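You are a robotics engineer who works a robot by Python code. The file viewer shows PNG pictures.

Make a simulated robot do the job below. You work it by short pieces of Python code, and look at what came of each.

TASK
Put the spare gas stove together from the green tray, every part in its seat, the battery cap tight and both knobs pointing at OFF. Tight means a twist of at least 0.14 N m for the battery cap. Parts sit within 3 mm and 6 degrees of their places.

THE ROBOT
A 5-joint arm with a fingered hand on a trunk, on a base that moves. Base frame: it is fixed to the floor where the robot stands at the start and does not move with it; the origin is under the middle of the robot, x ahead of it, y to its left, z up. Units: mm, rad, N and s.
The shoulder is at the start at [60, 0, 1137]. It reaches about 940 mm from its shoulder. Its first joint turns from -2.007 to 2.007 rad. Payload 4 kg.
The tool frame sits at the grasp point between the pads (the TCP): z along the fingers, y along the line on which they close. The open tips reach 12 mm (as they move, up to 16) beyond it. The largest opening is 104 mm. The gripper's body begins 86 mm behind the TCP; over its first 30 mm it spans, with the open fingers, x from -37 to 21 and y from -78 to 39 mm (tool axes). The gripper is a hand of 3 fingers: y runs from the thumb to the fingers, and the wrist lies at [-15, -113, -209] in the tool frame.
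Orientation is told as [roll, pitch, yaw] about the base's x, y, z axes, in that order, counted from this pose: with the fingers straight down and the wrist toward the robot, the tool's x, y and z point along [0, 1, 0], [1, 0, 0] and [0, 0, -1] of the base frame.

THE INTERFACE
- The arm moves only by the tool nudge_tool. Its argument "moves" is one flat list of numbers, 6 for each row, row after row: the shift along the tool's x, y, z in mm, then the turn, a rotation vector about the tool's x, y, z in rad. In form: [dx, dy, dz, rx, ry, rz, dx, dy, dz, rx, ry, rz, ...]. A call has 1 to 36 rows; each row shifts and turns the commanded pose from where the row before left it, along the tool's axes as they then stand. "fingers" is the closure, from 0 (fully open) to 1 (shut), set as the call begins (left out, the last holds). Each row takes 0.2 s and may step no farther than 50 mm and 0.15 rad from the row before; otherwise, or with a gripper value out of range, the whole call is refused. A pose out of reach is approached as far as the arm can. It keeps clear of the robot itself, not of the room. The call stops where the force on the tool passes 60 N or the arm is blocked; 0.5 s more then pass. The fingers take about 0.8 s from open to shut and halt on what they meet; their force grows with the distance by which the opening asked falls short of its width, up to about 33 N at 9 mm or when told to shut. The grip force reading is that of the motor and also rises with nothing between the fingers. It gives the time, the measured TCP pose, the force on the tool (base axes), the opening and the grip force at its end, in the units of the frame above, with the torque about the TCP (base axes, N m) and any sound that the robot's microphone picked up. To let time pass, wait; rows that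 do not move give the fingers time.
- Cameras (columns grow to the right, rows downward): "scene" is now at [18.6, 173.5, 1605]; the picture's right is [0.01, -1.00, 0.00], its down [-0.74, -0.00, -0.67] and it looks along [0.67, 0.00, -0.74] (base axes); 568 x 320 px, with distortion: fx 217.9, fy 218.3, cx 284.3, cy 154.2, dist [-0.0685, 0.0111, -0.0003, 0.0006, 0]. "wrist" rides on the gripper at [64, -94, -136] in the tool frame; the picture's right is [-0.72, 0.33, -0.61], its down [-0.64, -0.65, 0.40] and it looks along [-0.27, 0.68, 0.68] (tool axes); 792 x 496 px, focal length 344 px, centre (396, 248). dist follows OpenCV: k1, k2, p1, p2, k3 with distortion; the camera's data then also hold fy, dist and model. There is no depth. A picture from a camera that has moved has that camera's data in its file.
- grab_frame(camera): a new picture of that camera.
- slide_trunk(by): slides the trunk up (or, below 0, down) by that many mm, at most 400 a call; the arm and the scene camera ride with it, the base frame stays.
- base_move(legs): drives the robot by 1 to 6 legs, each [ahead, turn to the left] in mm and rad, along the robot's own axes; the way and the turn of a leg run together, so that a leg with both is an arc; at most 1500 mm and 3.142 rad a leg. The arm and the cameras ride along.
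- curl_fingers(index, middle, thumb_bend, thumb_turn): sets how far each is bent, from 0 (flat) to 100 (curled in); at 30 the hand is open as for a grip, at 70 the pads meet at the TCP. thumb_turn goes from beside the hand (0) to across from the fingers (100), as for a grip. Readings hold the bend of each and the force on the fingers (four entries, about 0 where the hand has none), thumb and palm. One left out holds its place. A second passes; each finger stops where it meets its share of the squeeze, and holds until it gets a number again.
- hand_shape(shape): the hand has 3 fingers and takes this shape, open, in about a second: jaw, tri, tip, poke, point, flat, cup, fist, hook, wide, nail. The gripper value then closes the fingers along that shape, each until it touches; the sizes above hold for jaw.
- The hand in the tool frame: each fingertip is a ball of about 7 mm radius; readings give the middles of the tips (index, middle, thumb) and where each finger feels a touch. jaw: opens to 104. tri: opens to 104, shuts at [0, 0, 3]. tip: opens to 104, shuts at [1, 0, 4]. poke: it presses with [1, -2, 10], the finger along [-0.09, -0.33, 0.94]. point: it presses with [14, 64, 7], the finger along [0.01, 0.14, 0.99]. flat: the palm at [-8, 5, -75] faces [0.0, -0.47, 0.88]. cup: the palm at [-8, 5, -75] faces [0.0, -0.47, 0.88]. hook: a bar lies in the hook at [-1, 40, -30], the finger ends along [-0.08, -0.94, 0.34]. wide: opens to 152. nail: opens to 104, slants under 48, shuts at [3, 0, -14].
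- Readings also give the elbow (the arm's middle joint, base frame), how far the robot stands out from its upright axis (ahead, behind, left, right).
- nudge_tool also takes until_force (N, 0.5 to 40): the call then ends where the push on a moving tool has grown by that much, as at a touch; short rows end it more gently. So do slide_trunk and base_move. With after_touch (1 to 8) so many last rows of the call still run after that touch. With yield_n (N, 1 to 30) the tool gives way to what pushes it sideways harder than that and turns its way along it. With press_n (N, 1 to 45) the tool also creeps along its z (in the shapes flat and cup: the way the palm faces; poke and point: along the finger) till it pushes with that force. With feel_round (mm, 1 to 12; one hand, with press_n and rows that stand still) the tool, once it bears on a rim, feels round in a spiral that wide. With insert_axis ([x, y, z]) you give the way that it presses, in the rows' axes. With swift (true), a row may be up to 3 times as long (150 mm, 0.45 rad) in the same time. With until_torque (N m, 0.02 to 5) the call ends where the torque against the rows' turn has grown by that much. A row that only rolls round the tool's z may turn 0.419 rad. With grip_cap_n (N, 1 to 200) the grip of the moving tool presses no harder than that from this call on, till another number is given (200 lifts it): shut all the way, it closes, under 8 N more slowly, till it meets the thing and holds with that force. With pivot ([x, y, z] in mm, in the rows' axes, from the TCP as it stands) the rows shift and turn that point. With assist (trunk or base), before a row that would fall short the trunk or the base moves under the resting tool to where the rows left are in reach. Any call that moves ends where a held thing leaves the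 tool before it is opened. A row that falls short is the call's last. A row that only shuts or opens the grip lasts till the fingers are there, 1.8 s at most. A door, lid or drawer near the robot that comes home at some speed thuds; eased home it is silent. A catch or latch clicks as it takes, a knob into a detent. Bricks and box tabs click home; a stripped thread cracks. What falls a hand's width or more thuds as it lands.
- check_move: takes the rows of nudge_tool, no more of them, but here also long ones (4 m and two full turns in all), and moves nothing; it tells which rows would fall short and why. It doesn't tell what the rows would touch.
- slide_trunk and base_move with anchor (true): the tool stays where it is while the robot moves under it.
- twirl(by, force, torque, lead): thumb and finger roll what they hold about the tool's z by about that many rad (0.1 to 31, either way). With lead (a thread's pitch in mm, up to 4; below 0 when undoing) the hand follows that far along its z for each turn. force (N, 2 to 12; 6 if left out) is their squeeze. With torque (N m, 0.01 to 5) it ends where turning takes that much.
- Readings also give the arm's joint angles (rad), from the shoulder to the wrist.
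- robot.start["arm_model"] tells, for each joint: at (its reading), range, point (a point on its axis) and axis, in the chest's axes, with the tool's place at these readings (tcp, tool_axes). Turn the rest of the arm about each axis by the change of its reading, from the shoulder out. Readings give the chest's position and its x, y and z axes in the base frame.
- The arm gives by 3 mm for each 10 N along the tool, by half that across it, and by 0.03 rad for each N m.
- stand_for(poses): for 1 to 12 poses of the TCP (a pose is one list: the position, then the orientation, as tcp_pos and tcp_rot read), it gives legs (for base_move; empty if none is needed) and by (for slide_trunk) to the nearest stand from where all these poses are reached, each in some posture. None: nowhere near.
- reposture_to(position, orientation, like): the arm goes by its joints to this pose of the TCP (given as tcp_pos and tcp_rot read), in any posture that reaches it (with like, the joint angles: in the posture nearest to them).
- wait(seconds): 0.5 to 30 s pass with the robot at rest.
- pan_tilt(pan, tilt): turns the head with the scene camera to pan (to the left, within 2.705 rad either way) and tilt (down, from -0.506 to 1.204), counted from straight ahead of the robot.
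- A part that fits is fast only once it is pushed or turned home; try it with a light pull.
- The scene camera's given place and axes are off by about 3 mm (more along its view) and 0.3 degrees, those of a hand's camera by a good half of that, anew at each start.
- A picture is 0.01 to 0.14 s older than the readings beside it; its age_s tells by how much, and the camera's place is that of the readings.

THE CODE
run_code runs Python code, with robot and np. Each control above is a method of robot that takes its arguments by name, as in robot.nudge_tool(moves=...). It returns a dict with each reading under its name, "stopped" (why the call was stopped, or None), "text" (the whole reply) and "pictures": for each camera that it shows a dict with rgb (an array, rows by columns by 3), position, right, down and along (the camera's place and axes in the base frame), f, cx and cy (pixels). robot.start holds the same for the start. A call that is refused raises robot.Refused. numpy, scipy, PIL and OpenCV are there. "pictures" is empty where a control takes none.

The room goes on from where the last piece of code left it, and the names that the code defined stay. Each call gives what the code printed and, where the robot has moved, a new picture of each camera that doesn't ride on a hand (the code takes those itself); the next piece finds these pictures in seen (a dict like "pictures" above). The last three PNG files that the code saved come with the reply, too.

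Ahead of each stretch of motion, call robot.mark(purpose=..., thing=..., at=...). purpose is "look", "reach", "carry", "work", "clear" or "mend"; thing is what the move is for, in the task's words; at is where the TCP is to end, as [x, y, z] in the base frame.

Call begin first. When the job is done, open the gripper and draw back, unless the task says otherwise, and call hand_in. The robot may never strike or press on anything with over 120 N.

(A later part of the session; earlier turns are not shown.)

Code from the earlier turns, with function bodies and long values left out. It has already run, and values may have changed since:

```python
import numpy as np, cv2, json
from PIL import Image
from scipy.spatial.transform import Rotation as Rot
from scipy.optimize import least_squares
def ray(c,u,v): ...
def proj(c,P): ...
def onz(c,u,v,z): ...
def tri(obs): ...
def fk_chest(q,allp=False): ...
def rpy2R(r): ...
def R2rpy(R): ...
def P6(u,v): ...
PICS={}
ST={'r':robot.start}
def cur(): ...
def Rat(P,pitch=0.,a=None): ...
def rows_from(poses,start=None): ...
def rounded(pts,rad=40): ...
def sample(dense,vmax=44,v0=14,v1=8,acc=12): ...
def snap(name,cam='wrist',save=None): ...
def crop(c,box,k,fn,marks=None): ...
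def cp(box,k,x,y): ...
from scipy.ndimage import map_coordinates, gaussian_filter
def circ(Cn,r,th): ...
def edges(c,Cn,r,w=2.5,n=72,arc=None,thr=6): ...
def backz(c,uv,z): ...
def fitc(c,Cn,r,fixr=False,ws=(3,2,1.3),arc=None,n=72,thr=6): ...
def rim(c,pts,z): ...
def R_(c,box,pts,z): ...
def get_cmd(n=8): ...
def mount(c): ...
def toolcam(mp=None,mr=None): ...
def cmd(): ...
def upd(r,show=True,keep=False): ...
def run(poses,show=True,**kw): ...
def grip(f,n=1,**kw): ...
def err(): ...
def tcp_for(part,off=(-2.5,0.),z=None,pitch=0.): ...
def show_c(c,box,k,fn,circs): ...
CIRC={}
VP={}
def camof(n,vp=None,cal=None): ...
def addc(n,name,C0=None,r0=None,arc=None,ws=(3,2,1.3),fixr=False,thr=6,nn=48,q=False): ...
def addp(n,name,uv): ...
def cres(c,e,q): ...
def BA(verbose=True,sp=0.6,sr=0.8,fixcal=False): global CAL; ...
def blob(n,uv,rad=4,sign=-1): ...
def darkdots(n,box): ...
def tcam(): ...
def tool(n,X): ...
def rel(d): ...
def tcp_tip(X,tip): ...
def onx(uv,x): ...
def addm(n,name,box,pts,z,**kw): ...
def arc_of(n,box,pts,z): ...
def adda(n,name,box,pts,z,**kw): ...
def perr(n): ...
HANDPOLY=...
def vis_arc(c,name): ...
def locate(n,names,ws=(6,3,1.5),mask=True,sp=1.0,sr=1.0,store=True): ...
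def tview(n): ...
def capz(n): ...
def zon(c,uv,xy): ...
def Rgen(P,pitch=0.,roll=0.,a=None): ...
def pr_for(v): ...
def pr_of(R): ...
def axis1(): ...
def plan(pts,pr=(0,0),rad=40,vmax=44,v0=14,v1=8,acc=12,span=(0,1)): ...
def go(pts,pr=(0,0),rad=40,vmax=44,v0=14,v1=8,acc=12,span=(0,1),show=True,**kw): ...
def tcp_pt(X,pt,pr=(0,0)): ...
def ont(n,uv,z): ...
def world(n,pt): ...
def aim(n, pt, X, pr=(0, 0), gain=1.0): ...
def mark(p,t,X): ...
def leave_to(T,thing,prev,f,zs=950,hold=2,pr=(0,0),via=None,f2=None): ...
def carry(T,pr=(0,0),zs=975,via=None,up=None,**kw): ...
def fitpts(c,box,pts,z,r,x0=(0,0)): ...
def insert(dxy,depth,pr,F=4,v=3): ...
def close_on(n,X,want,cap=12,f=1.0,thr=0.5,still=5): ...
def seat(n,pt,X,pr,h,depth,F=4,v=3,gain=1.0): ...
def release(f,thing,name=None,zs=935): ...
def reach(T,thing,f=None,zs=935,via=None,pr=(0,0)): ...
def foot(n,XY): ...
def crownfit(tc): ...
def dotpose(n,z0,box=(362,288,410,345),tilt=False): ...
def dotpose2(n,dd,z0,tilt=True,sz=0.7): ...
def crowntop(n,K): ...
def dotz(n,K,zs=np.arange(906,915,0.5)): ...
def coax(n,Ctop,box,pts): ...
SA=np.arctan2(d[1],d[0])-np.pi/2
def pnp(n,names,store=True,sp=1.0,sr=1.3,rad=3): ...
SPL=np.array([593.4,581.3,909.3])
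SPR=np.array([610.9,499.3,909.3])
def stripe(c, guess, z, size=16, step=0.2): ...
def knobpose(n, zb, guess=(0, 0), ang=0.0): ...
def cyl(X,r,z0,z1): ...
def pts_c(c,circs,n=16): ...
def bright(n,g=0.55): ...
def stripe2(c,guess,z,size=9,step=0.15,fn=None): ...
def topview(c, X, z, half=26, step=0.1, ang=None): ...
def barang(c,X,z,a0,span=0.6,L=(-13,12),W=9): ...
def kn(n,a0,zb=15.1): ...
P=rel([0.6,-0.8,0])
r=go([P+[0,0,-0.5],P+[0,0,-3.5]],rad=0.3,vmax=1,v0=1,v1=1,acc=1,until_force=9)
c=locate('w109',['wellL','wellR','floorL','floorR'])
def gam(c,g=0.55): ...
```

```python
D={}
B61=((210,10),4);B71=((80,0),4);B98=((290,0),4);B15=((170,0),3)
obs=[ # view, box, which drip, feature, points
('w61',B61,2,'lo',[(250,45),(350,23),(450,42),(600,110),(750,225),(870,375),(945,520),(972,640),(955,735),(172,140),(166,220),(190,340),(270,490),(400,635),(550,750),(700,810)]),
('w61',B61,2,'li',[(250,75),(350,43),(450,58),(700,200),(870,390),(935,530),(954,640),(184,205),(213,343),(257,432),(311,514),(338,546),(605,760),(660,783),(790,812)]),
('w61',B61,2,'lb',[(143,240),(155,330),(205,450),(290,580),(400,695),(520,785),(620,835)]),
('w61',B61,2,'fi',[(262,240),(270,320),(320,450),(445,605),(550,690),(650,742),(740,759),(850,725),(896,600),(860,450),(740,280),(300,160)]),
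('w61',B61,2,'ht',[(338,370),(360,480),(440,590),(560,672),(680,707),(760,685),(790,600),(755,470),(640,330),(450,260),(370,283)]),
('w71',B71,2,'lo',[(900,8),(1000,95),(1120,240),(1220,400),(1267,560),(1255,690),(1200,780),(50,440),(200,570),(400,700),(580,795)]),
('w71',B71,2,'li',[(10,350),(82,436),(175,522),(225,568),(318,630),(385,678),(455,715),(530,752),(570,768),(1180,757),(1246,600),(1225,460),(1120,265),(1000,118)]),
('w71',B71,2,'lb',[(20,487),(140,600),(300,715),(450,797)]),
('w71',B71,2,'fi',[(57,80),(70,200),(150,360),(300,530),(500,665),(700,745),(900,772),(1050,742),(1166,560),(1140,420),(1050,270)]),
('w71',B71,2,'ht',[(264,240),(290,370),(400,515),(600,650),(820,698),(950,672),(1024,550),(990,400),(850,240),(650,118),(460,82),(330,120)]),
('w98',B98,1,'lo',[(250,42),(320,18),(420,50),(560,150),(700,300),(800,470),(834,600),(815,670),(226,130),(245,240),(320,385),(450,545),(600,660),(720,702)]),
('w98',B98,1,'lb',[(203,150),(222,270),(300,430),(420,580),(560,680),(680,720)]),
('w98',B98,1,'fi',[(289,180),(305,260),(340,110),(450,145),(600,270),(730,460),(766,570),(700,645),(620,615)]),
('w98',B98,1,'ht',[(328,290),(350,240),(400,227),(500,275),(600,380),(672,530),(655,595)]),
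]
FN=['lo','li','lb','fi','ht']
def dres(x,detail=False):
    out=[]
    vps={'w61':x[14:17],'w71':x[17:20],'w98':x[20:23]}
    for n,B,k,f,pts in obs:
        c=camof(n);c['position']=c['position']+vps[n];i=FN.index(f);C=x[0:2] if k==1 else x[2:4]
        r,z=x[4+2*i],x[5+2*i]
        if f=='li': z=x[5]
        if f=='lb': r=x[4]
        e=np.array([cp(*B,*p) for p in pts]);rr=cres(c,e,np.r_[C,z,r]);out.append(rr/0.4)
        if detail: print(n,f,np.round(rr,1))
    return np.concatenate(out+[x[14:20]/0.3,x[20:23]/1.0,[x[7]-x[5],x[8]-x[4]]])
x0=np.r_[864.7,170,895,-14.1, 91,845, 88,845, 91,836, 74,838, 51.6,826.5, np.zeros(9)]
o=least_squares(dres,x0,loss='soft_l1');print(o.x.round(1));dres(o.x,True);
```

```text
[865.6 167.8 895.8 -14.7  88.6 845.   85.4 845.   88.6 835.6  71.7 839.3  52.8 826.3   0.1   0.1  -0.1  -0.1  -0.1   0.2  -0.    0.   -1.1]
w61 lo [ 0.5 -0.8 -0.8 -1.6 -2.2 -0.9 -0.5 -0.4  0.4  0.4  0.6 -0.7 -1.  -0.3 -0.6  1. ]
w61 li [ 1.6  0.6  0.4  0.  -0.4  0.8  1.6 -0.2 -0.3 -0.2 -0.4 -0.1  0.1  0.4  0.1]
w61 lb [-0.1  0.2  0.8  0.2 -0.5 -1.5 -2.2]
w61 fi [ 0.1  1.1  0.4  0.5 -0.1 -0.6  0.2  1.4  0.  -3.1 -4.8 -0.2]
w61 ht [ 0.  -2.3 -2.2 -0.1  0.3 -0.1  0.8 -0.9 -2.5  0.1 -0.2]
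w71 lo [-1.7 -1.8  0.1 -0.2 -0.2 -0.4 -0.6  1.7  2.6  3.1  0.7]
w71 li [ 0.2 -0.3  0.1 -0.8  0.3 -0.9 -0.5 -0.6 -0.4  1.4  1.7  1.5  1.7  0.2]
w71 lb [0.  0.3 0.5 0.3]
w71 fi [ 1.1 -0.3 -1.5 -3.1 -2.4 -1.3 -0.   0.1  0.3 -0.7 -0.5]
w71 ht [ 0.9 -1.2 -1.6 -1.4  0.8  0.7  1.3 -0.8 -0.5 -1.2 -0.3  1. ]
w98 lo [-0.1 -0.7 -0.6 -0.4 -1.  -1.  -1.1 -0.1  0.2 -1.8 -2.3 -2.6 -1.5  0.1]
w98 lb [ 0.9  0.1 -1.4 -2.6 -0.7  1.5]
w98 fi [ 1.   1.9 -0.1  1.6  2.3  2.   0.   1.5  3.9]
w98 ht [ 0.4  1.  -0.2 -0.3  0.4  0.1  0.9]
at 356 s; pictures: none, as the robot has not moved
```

```python
for n in PICS:
    if not n.startswith('w'): continue
    cc=camof(n);out=[]
    for G in ([925,-205,840],[745,-213,840]):
        if (np.array(G)-cc['position'])@cc['along']<50: out.append(None);continue
        p=proj(cc,circ(np.array(G,float),80,np.linspace(0,2*np.pi,24,endpoint=False)))
        vis=[(0<u<792 and 0<v<496 and cv2.pointPolygonTest(HANDPOLY,(float(u),float(v)),False)<0) for u,v in p]
        out.append((round(np.mean(vis),2),proj(cc,[G])[0].round(0).tolist()))
    if any(o_ and o_[0]>0.45 for o_ in out): print(n,cc['position'].round(0),out,n in VP)
```

```text
w2 [ 579.  270. 1188.] [(np.float64(0.0), [491.0, 266.0]), (np.float64(0.46), [503.0, 363.0])] True
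w3 [ 625.   -5. 1060.] [(np.float64(0.88), [310.0, 59.0]), (np.float64(0.75), [369.0, 210.0])] True
w4 [627.  -8. 999.] [(np.float64(0.54), [336.0, 8.0]), (np.float64(0.67), [408.0, 176.0])] True
w5 [626.  -7. 999.] [(np.float64(0.54), [337.0, 7.0]), (np.float64(0.67), [409.0, 175.0])] False
w6 [610. -27. 999.] [(np.float64(0.38), [293.0, -31.0]), (np.float64(0.83), [373.0, 144.0])] True
w7 [610. -27. 998.] [(np.float64(0.38), [294.0, -32.0]), (np.float64(0.83), [374.0, 143.0])] False
w16 [600. 219. 978.] [(np.float64(0.5), [566.0, 174.0]), (np.float64(0.0), [611.0, 294.0])] True
w17 [599. 219. 978.] [(np.float64(0.5), [566.0, 174.0]), (np.float64(0.0), [611.0, 294.0])] True
w24 [ 558.  196. 1052.] [(np.float64(0.71), [482.0, 139.0]), (np.float64(0.0), [516.0, 242.0])] True
w25 [559. 197. 999.] [(np.float64(1.0), [511.0, 118.0]), (np.float64(0.0), [553.0, 225.0])] True
w26 [559. 197. 999.] [(np.float64(1.0), [511.0, 118.0]), (np.float64(0.0), [553.0, 225.0])] True
w30 [594.  98. 999.] [(np.float64(1.0), [436.0, 59.0]), (np.float64(0.46), [489.0, 188.0])] True
w31 [594.  97. 999.] [(np.float64(1.0), [435.0, 60.0]), (np.float64(0.46), [488.0, 189.0])] True
w32 [ 594.   98. 1007.] [(np.float64(1.0), [431.0, 65.0]), (np.float64(0.46), [482.0, 192.0])] True
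w36 [576. 148. 996.] [(np.float64(1.0), [476.0, 86.0]), (np.float64(0.33), [523.0, 202.0])] True
w37 [577. 147. 999.] [(np.float64(1.0), [474.0, 88.0]), (np.float64(0.29), [520.0, 204.0])] True
w38 [577. 147. 999.] [(np.float64(1.0), [474.0, 88.0]), (np.float64(0.29), [521.0, 204.0])] True
w42 [611.  48. 999.] [(np.float64(0.71), [390.0, 37.0]), (np.float64(0.54), [451.0, 181.0])] True
w43 [608.  47. 999.] [(np.float64(0.67), [388.0, 32.0]), (np.float64(0.58), [450.0, 176.0])] True
w47 [522. 282. 987.] [(np.float64(0.46), [586.0, 185.0]), (np.float64(0.0), [624.0, 286.0])] True
w48 [523. 282. 989.] [(np.float64(0.46), [585.0, 186.0]), (np.float64(0.0), [622.0, 287.0])] False
w52 [540. 241. 986.] [(np.float64(0.75), [552.0, 145.0]), (np.float64(0.0), [592.0, 248.0])] True
w53 [542. 241. 986.] [(np.float64(0.75), [553.0, 145.0]), (np.float64(0.0), [593.0, 249.0])] False
w61 [690. 110. 993.] [(np.float64(0.54), [502.0, 167.0]), (np.float64(0.25), [557.0, 323.0])] True
w62 [690. 109. 992.] [(np.float64(0.54), [502.0, 165.0]), (np.float64(0.25), [556.0, 322.0])] False
w71 [725.  39. 974.] [(np.float64(0.62), [469.0, 143.0]), (np.float64(0.29), [539.0, 336.0])] True
w72 [724.  41. 975.] [(np.float64(0.62), [471.0, 142.0]), (np.float64(0.29), [540.0, 334.0])] False
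w76 [626. 157. 979.] [(np.float64(0.71), [521.0, 134.0]), (np.float64(0.0), [572.0, 264.0])] True
w77 [624. 155. 979.] [(np.float64(0.71), [519.0, 133.0]), (np.float64(0.0), [569.0, 263.0])] False
w81 [ 646.   88. 1034.] [(np.float64(1.0), [436.0, 126.0]), (np.float64(0.12), [482.0, 262.0])] True
w82 [645.  90. 981.] [(np.float64(1.0), [471.0, 95.0]), (np.float64(0.12), [529.0, 240.0])] False
w83 [644.  88. 980.] [(np.float64(1.0), [469.0, 93.0]), (np.float64(0.12), [527.0, 238.0])] False
w87 [668.  44. 974.] [(np.float64(1.0), [443.0, 81.0]), (np.float64(0.21), [509.0, 247.0])] False
w88 [668.  44. 974.] [(np.float64(1.0), [443.0, 81.0]), (np.float64(0.21), [509.0, 247.0])] False
w89 [668.  44. 974.] [(np.float64(1.0), [443.0, 81.0]), (np.float64(0.21), [509.0, 247.0])] False
w90 [668.  44. 974.] [(np.float64(1.0), [443.0, 81.0]), (np.float64(0.21), [509.0, 247.0])] False
w91 [668.  44. 974.] [(np.float64(1.0), [443.0, 81.0]), (np.float64(0.21), [509.0, 247.0])] False
at 356 s; pictures: none, as the robot has not moved
```

```python
crop(gam(camof('w3')),(210,0,490,300),4,'a.png');crop(gam(camof('w6')),(250,30,510,270),4,'b.png');crop(gam(camof('w87')),(350,0,530,170),6,'c.png');
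```

```text
at 356 s; pictures: a.png, b.png, c.png
```

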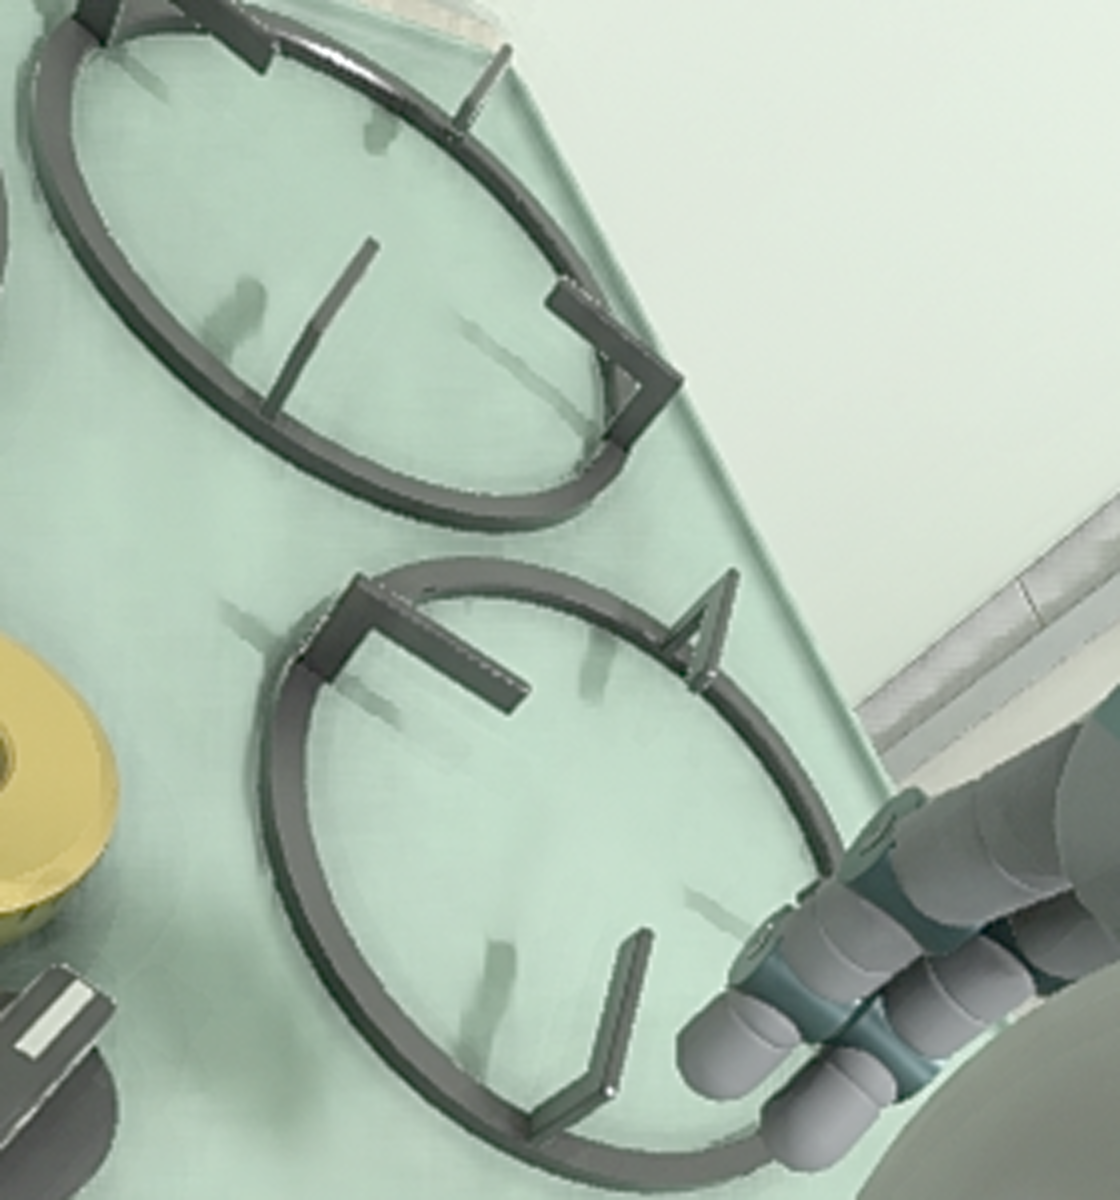

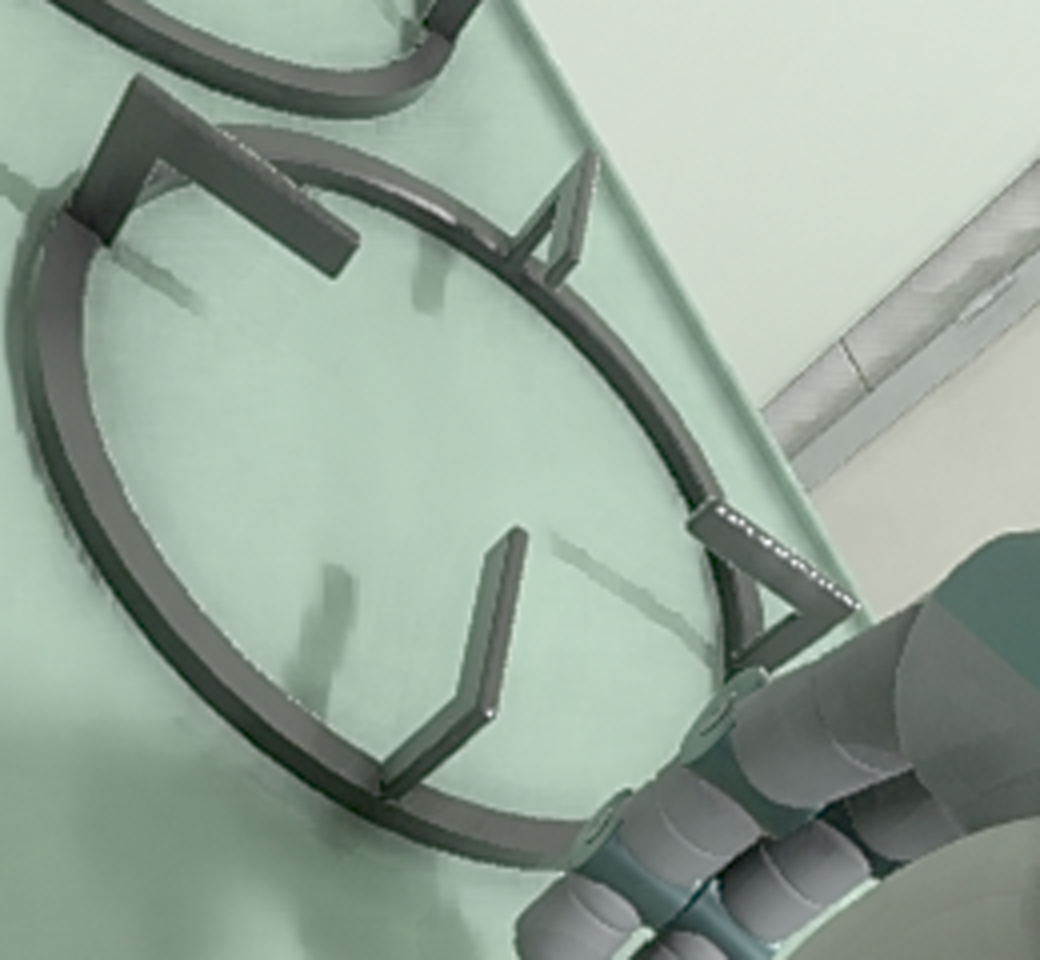

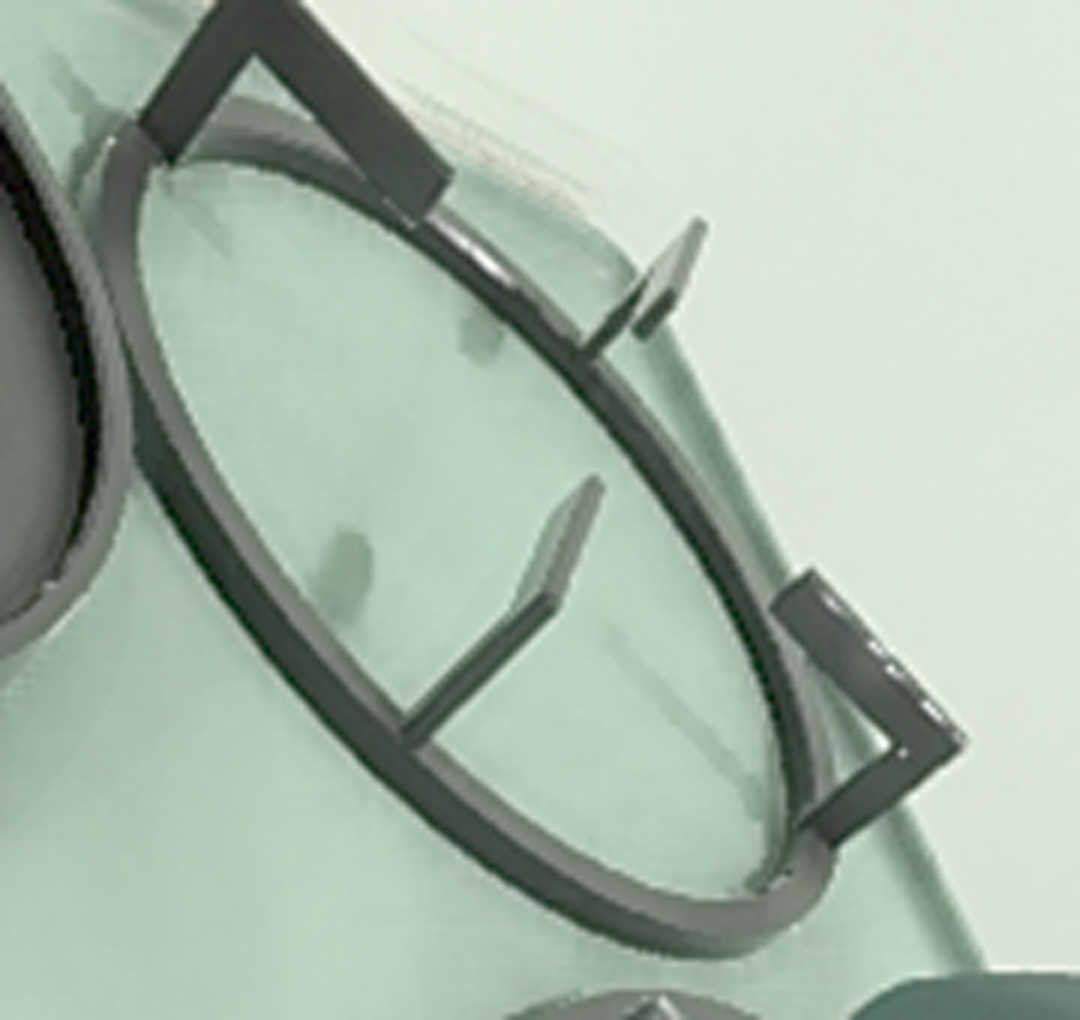

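```python
TH=np.linspace(0,2*np.pi,97)
def revolve(prof):
    # faces and edge samples of a body of revolution (closed profile of (r,z))
    F=[];E=[];Tg=[]
    for (r0,z0),(r1,z1) in zip(prof,prof[1:]+prof[:1]):
        a=np.c_[r0*np.cos(TH),r0*np.sin(TH),np.full(97,z0)];b=np.c_[r1*np.cos(TH),r1*np.sin(TH),np.full(97,z1)]
        F.append(np.stack([a[:-1],a[1:],b[1:],b[:-1]],1));E.append(a[:-1]);Tg.append(np.c_[-np.sin(TH),np.cos(TH),0*TH][:-1])
    return np.vstack(F),np.vstack(E),np.vstack(Tg)
def boxm(lo,hi,a,ns=(7,1,4)):
    Rz=Rot.from_euler('z',a).as_matrix();lo=np.array(lo,float);hi=np.array(hi,float);F=[];E=[];Tg=[]
    for k in range(3):
        i,j=(k+1)%3,(k+2)%3
        for s in(lo,hi):
            q=np.zeros((4,3));q[:,k]=s[k];q[:,i]=[lo[i],hi[i],hi[i],lo[i]];q[:,j]=[lo[j],lo[j],hi[j],hi[j]];F.append(q@Rz.T)
        for u in(lo[i],hi[i]):
            for v in(lo[j],hi[j]):
                for t in (np.arange(ns[k])+.5)/ns[k]:
                    p=np.zeros(3);p[k]=lo[k]+t*(hi[k]-lo[k]);p[i]=u;p[j]=v;E.append(Rz@p);Tg.append(Rz[:,k])
    return np.array(F),np.array(E),np.array(Tg)
def cat(ms): return tuple(np.vstack([m[i] for m in ms]) for i in range(3))
def grate(q):
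    ro,ri,h,H,rp,ha,wp,t,rq=q;ms=[revolve([(ri,0),(ro,0),(ro,h),(ri,h)])]
    for k in range(4): ms+=[boxm([rp,-t/2,H-ha],[rq,t/2,H],k*np.pi/2,(8,1,2)),boxm([rq-wp,-t/2,h],[rq,t/2,H],k*np.pi/2,(1,1,6))]
    return cat(ms)
def drip(q):
    ro,zt,zb,rh,zh=q
    return revolve([(rh,0),(rh+1.5,0),(73.5,zb),(ro,zb),(ro,zt),(ro-3.2,zt),(ro-3.2,zb+3),(72,zb+3),(rh,zh)])
def place(m,p):
    R=Rot.from_rotvec([p[3],p[4],0]).as_matrix()@Rot.from_euler('z',p[5]).as_matrix()
    return m[0]@R.T+p[:3],m[1]@R.T+p[:3],m[2]@R.T
def sil(c,m,w=3,thr=18,hand=None,K=2):
    F,E,Tg=m;mk=np.zeros((496*K,792*K),np.uint8);ok=((F-c['position'])@c['along']).min(1)>20
    pp=((proj(c,F[ok].reshape(-1,3)).reshape(-1,4,2)+.5)*K-.5)
    for q in pp: cv2.fillConvexPoly(mk,np.round(q*16).astype(np.int32),1,shift=4)
    p=proj(c,E);t=proj(c,E+0.01*Tg)-p;t/=np.linalg.norm(t,axis=1)[:,None]+1e-12;nn=np.c_[t[:,1],-t[:,0]]
    M=lambda q:map_coordinates(mk,[(q[:,1]+.5)*K-.5,(q[:,0]+.5)*K-.5],order=0)
    a,b=M(p+nn*.8),M(p-nn*.8);nn[a>b]*=-1
    hp=HANDPOLY if hand is None else hand
    keep=(a!=b)&(M(p+nn*2.5)==0)&(M(p-nn*1.6)==1)&(p[:,0]>5)&(p[:,0]<786)&(p[:,1]>5)&(p[:,1]<490)&((E-c['position'])@c['along']>20)
    g=c['rgb'].astype(float).mean(2);ss=np.arange(-w-1.5,w+1.51,0.1);I=[];Q=[];N=[]
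    for i in np.where(keep)[0]:
        if hp is not False and cv2.pointPolygonTest(hp,(float(p[i,0]),float(p[i,1])),True)>-2: continue
        q=p[i]+ss[:,None]*nn[i];pr=map_coordinates(g,[q[:,1],q[:,0]],order=1,mode='nearest');d=pr[14:]-pr[:-14];sg=(ss[14:]+ss[:-14])/2
        k=np.argmax(d*np.exp(-(sg/(2*w))**2))
        if d[k]<thr or k<3 or k>len(d)-4: continue
        lo,hi=max(0,k-8),min(len(d),k+9);ww=np.clip(d[lo:hi]-0.6*d[k],0,None)
        I.append(i);Q.append(p[i]+nn[i]*(ww@sg[lo:hi]/ww.sum()));N.append(nn[i])
    return np.array(I,int),np.array(Q).reshape(-1,2),np.array(N).reshape(-1,2)
def draw(c,m,box,k,fn,w=2,hand=None):
    I,Q,N=sil(c,m,w,hand=hand);return crop(gam(c),box,k,fn,proj(c,m[1][I]) if len(I) else None)
# first guesses from picked prong corners
c3=camof('w3');c6=camof('w6');B3=((210,0),4);B6=((250,30),4);B87=((350,0),6);c87=camof('w87')
for nm,c_,B,pts in(('g2',c6,B6,[(138,74),(597,150),(858,603),(492,714)]),('g2 tips',c6,B6,[(358,240),(570,265),(717,500),(520,528)]),('g1',c3,B3,[(508,46),(683,381),(318,330)]),('g1 tips',c3,B3,[(277,45),(566,279),(375,239)])):
    for z in(855,860,865):
        print(nm,z,backz(c_,np.array([cp(*B,*p) for p in pts]),z)[:,:2].round(0).tolist())
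print(backz(c3,np.array([cp(*B3,*p) for p in [(361,576),(736,570),(610,1092)]]),860).round(0))
```

```text
g2 855 [[802.0, -151.0], [824.0, -271.0], [705.0, -290.0], [682.0, -171.0]]
g2 860 [[795.0, -146.0], [816.0, -262.0], [701.0, -280.0], [680.0, -166.0]]
g2 865 [[789.0, -142.0], [809.0, -254.0], [698.0, -271.0], [677.0, -161.0]]
g2 tips 855 [[777.0, -184.0], [785.0, -242.0], [728.0, -255.0], [718.0, -195.0]]
g2 tips 860 [[771.0, -179.0], [779.0, -234.0], [724.0, -247.0], [714.0, -189.0]]
g2 tips 865 [[765.0, -173.0], [773.0, -227.0], [720.0, -239.0], [710.0, -183.0]]
g1 855 [[1003.0, -257.0], [885.0, -276.0], [865.0, -159.0]]
g1 860 [[994.0, -251.0], [878.0, -269.0], [859.0, -155.0]]
g1 865 [[984.0, -245.0], [872.0, -262.0], [853.0, -151.0]]
g1 tips 855 [[958.0, -174.0], [910.0, -244.0], [900.0, -183.0]]
g1 tips 860 [[950.0, -170.0], [903.0, -238.0], [894.0, -179.0]]
g1 tips 865 [[942.0, -165.0], [896.0, -232.0], [887.0, -175.0]]
[[ 794. -147.  860.]
 [ 814. -260.  860.]
 [ 680. -166.  860.]]
at 356 s; pictures: none, as the robot has not moved
```

```python
GQ=np.array([83,75,6,35,41,8,8,3,82.]);G={1:np.array([926.5,-203,824.9,0,0,0.955]),2:np.array([748,-213,824.9,0,0,0.959])}
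views=[('w3',1),('w3',2),('w4',2),('w6',2),('w42',2),('w42',1),('w81',1),('w30',1),('w71',1),('w61',1)]
def fit_all(w):
    global GQ
    ob=[]
    for n,k in views:
        c=camof(n);I,Q,N=sil(c,place(grate(GQ),G[k]),w);ob.append((c,k,I,Q,N))
    def f(x):
        m=grate(x[:9]);pl={k:place(m,np.r_[x[6+3*k:8+3*k],824.9,0,0,x[8+3*k]]) for k in(1,2)}
        return np.concatenate([((proj(c,pl[k][1][I])-Q)*N).sum(1)/0.4 for c,k,I,Q,N in ob]+[(x[:9]-GQ)/3])
    x0=np.r_[GQ,G[1][[0,1,5]],G[2][[0,1,5]]];o=least_squares(f,x0,loss='cauchy');x=o.x;GQ=x[:9]
    for k in(1,2): G[k]=np.r_[x[6+3*k:8+3*k],824.9,0,0,x[8+3*k]]
    print(w,GQ.round(1),G[1].round(3),G[2].round(3),np.median(np.abs(o.fun))*0.4,[len(o_[2]) for o_ in ob])
for w in(4,3,2,1.5):fit_all(w)
draw(c6,place(grate(GQ),G[2]),(250,30,510,270),4,'a.png');draw(camof('w81'),place(grate(GQ),G[1]),(350,40,530,210),6,'b.png');
```

```text
4 [83.  76.5  7.3 35.6 40.7  8.8  8.5  3.1 82. ] [ 926.14  -202.716  824.9      0.       0.       0.946] [ 747.08  -212.328  824.9      0.       0.       0.959] 0.32940059167347757 [298, 218, 178, 241, 134, 208, 276, 282, 189, 132]
3 [83.  76.6  7.4 35.6 40.7  8.8  8.5  3.  82. ] [ 926.096 -202.712  824.9      0.       0.       0.945] [ 747.07  -212.321  824.9      0.       0.       0.959] 0.3092053923315257 [283, 213, 177, 234, 128, 211, 270, 274, 179, 130]
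2 [82.9 76.6  7.4 35.6 40.6  8.8  8.5  3.  82. ] [ 926.067 -202.684  824.9      0.       0.       0.945] [ 747.05  -212.294  824.9      0.       0.       0.959] 0.2949039215895874 [282, 212, 174, 236, 119, 206, 265, 263, 177, 121]
1.5 [82.9 76.6  7.5 35.7 40.6  8.8  8.5  3.  82. ] [ 926.033 -202.653  824.9      0.       0.       0.945] [ 747.032 -212.274  824.9      0.       0.       0.959] 0.2914215921008009 [280, 211, 175, 234, 117, 208, 265, 264, 171, 122]
at 356 s; pictures: a.png, b.png
```

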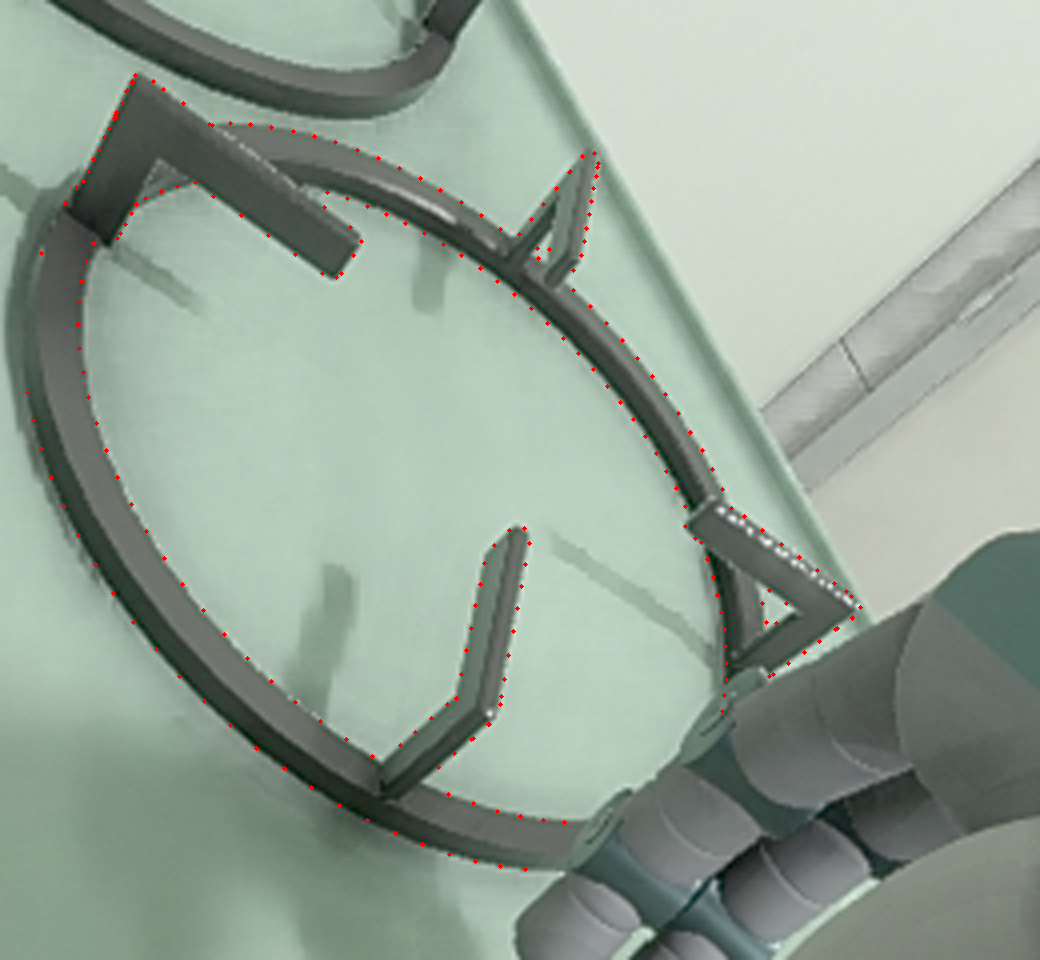

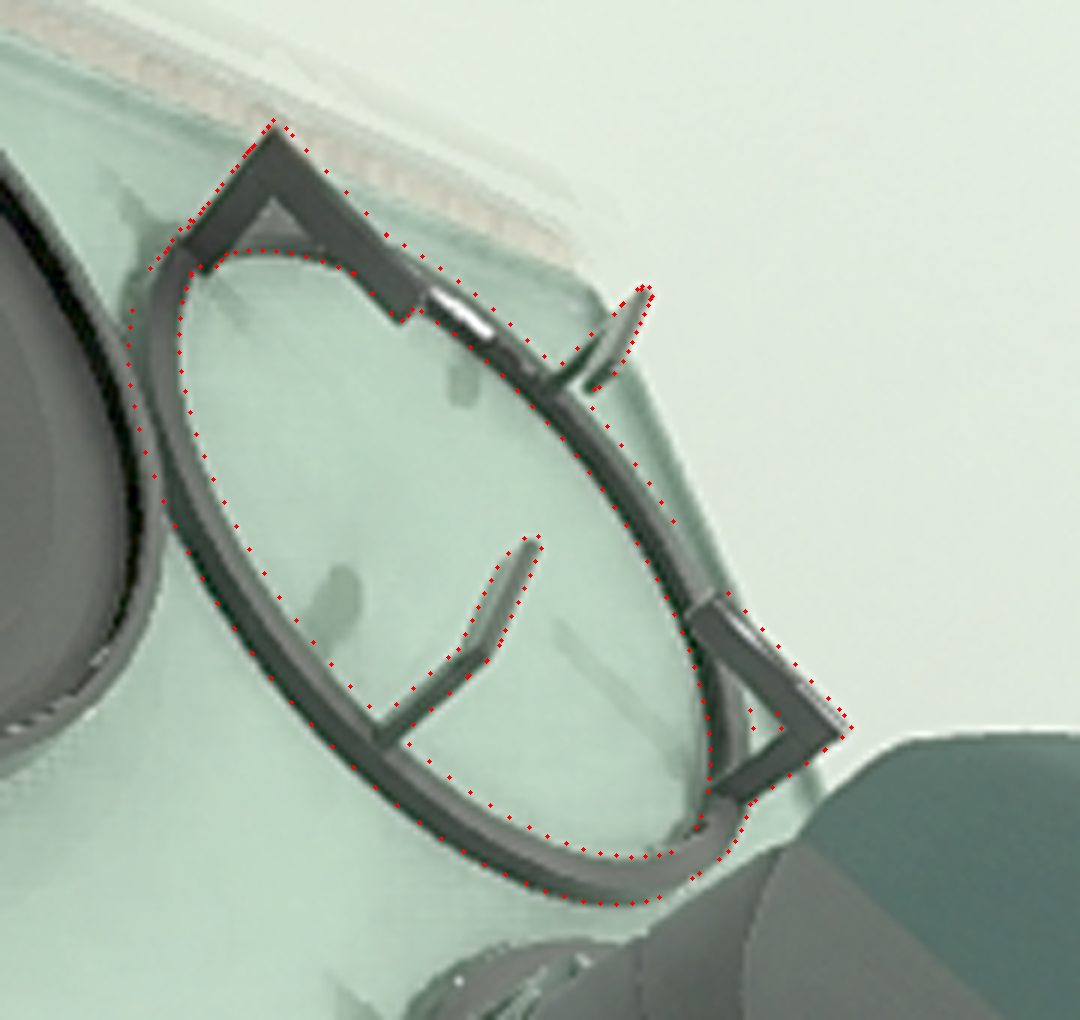

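```python
DQ=np.array([88.8,20.1,10.8,52,1.5]);D={1:np.array([865.3,169,824.9,0,0,0]),2:np.array([895.5,-14.5,824.9,0,0,0])}
dv=[('w15',1),('w15',2),('w24',1),('w24',2),('w66',1),('w61',2),('w71',2),('w81',2),('w2',1),('w2',2),('w76',2),('w52',1),('w47',1)]
def fit_d(w):
    global DQ
    ob=[]
    for n,k in dv:
        c=camof(n);I,Q,N=sil(c,place(drip(DQ),D[k]),w,thr=25);ob.append((c,k,I,Q,N))
    def f(x):
        m=drip(x[:5]);pl={k:place(m,np.r_[x[3+2*k:5+2*k],824.9,0,0,0]) for k in(1,2)}
        return np.concatenate([((proj(c,pl[k][1][I])-Q)*N).sum(1)/0.4 for c,k,I,Q,N in ob]+[(x[:5]-DQ)/3])
    o=least_squares(f,np.r_[DQ,D[1][:2],D[2][:2]],loss='cauchy');x=o.x;DQ=x[:5]
    for k in(1,2): D[k][:2]=x[3+2*k:5+2*k]
    print(w,DQ.round(1),D[1][:2].round(2),D[2][:2].round(2),np.median(np.abs(o.fun))*0.4,[len(o_[2]) for o_ in ob])
for w in(3,2,1.5):fit_d(w)
c=camof('w71');m=place(drip(DQ),D[2])
mk=np.vstack([proj(c,circ(np.r_[D[2][:2],824.9+z],r_,TH[::2])) for r_,z in((DQ[0],DQ[1]),(DQ[0]-3,DQ[1]),(DQ[0],DQ[2]),(72,DQ[2]+3),(DQ[3],DQ[4]))])
crop(gam(c),(80,0,420,230),4,'a.png',mk)
c=camof('w61');mk=np.vstack([proj(c,circ(np.r_[D[2][:2],824.9+z],r_,TH[::2])) for r_,z in((DQ[0],DQ[1]),(DQ[0]-3,DQ[1]),(DQ[0]-3,DQ[2]+3),(72,DQ[2]+3),(DQ[3],DQ[4]))])
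crop(gam(c),(210,10,510,220),4,'b.png',mk);
```

```text
3 [88.2 20.9 11.9 52.2  1.2] [865.41 169.84] [895.74 -14.45] 0.27565663991825373 [149, 144, 105, 197, 128, 162, 136, 160, 222, 70, 175, 97, 161]
2 [88.2 20.9 11.9 52.2  1. ] [865.51 169.81] [895.79 -14.49] 0.2565251934460507 [150, 144, 100, 208, 127, 157, 135, 160, 232, 77, 164, 87, 159]
1.5 [88.3 20.9 11.8 52.1  0.8] [865.57 169.8 ] [895.86 -14.52] 0.26527261939033053 [152, 152, 108, 213, 128, 162, 135, 168, 239, 78, 167, 83, 156]
at 356 s; pictures: a.png, b.png
```

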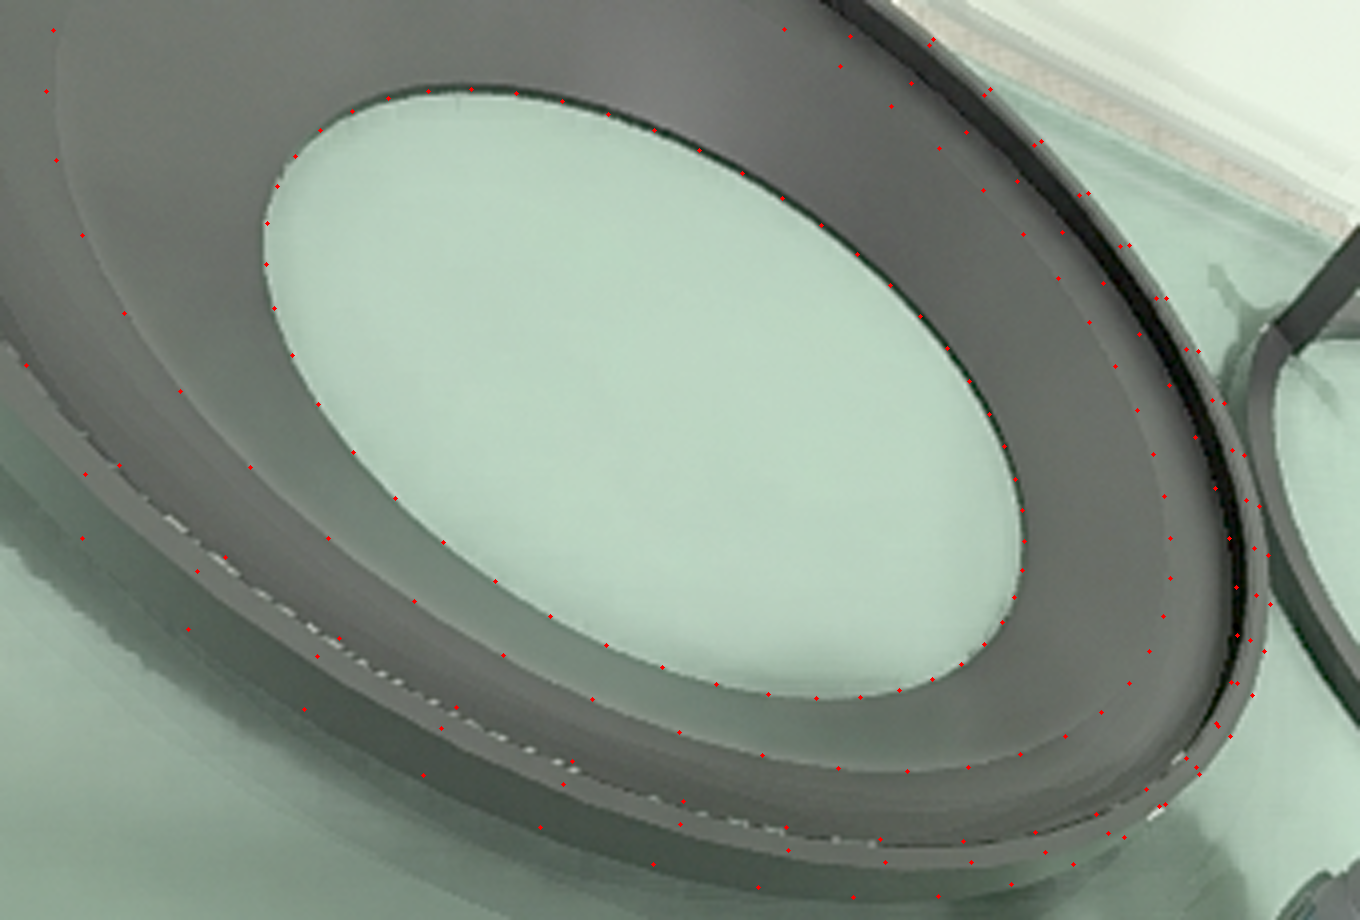

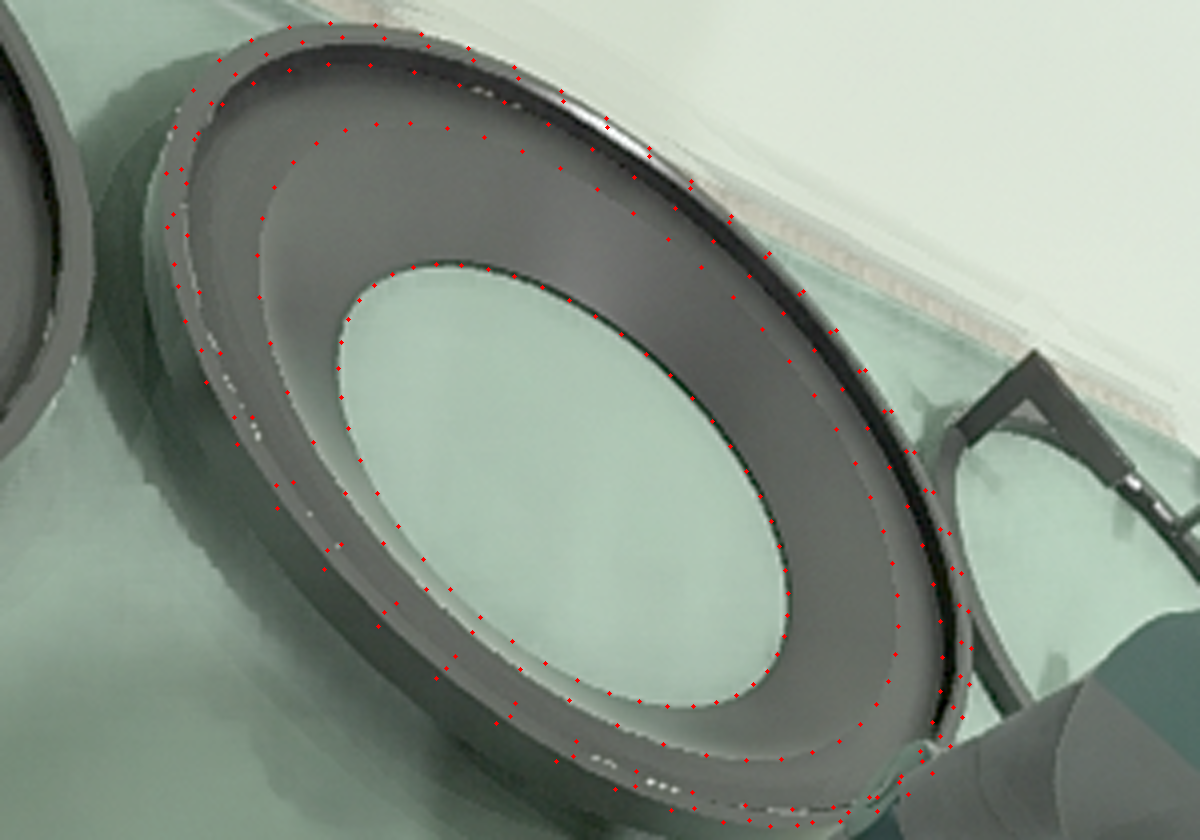

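```python
T=tcp_pt(np.r_[D[1][:2],824.9],[-1.2,0,0]);print(T)
mark('reach','drip tray',[T[0],T[1],838])
P=cmd()[0]
go([[P[0],P[1],960],[T[0],T[1],945],[T[0],T[1],900]],rad=[20,40],vmax=48,v0=10,v1=8)
r=upd(robot.hand_shape(shape='wide'),keep=True);print(r['fingertips'],r['bend'])
c=snap('w110',save='a.png')
```

```text
[865.856 170.965 824.9  ]
t 359.6 pos [866.2, 172.9, 900.9] rot [0.0, 0.001, -0.237] F [0.2, -0.5, 1.2] T [0.02, 0.0, 0.01] gap 52.1 gf 0.1 ff [0.0, 0.1, 0.0, 0.0, 0.1, 0.1] stop None
  extra {"joints allow a turn about the tool's z of": [0.0, 0.0]}
t 360.5 pos [865.8, 172.1, 900.9] rot [0.0, 0.001, -0.237] F [-0.4, -0.3, 1.0] T [-0.04, 0.01, -0.01] gap 151.4 gf 0.0 ff [0.0, 0.0, 0.1, 0.0, 0.0, 0.1] stop None
[[5.9, 81.2, -14.3], [-11.2, 81.5, -12.1], [-0.4, -83.7, -13.6]] [15.0, 17.0, 1.0, 100.0]
at 360 s; pictures: scene, a.png
```

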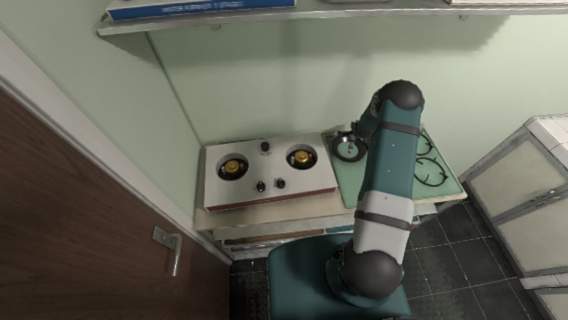

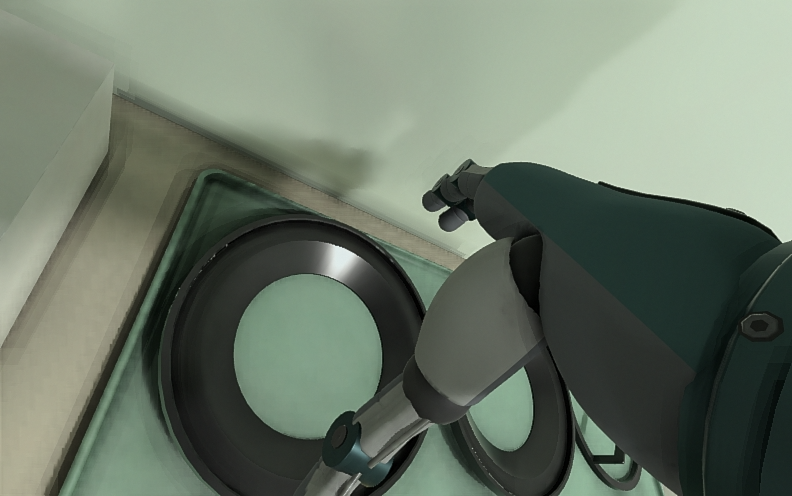

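```python
HW=np.array([(415,190),(470,152),(540,155),(792,215),(792,496),(620,496),(572,400),(540,352),(475,415),(435,432),(385,496),(295,496),(318,440),(345,405),(400,368),(412,320),(440,270),(480,240),(440,238)],np.float32)
def fitpose(n,model,p0,free=(0,1,2),ws=(5,3,1.5),hand=None,thr=20,prior=None):
    c=camof(n);p=np.array(p0,float);free=list(free)
    sc=np.array([1,1,1,.01,.01,.01])
    for w in ws:
        I,Q,N=sil(c,place(model,p),w,thr=thr,hand=hand)
        def f(x):
            q=p.copy();q[free]=x*sc[free];return np.r_[((proj(c,place(model,q)[1][I])-Q)*N).sum(1)/0.4,(x-np.array(p0,float)[free]/sc[free])/10]
        o=least_squares(f,p[free]/sc[free],loss='cauchy');p[free]=o.x*sc[free]
    sd=np.sqrt(np.diag(np.linalg.inv(o.jac.T@o.jac)))*sc[free]
    print(n,'pose',p.round(3),'tool',tool(n,p[:3]).round(2),'n',len(I),'res',round(np.median(np.abs(o.fun))*0.4,2),'sd',sd.round(3))
    return p
DM=drip(DQ)
p=fitpose('w110',DM,D[1],hand=HW);p5=fitpose('w110',DM,p,free=(0,1,2,3,4),hand=HW)
draw(camof('w110'),place(DM,p),(140,140,520,496),3,'a.png',hand=HW);
crop(bright('w110'),(400,140,520,250),8,'b.png',proj(tcam(),ST['r']['fingertips'][:2]));
```

```text
w110 pose [865.392 168.844 824.718   0.      0.      0.   ] tool [-3.26  0.44 76.18] n 157 res 0.17 sd [0.057 0.05  0.12 ]
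w110 pose [865.329 168.901 824.907   0.001   0.002   0.   ] tool [-3.22  0.37 75.99] n 155 res 0.15 sd [0.09  0.076 0.27  0.003 0.003]
at 360 s; pictures: a.png, b.png
```

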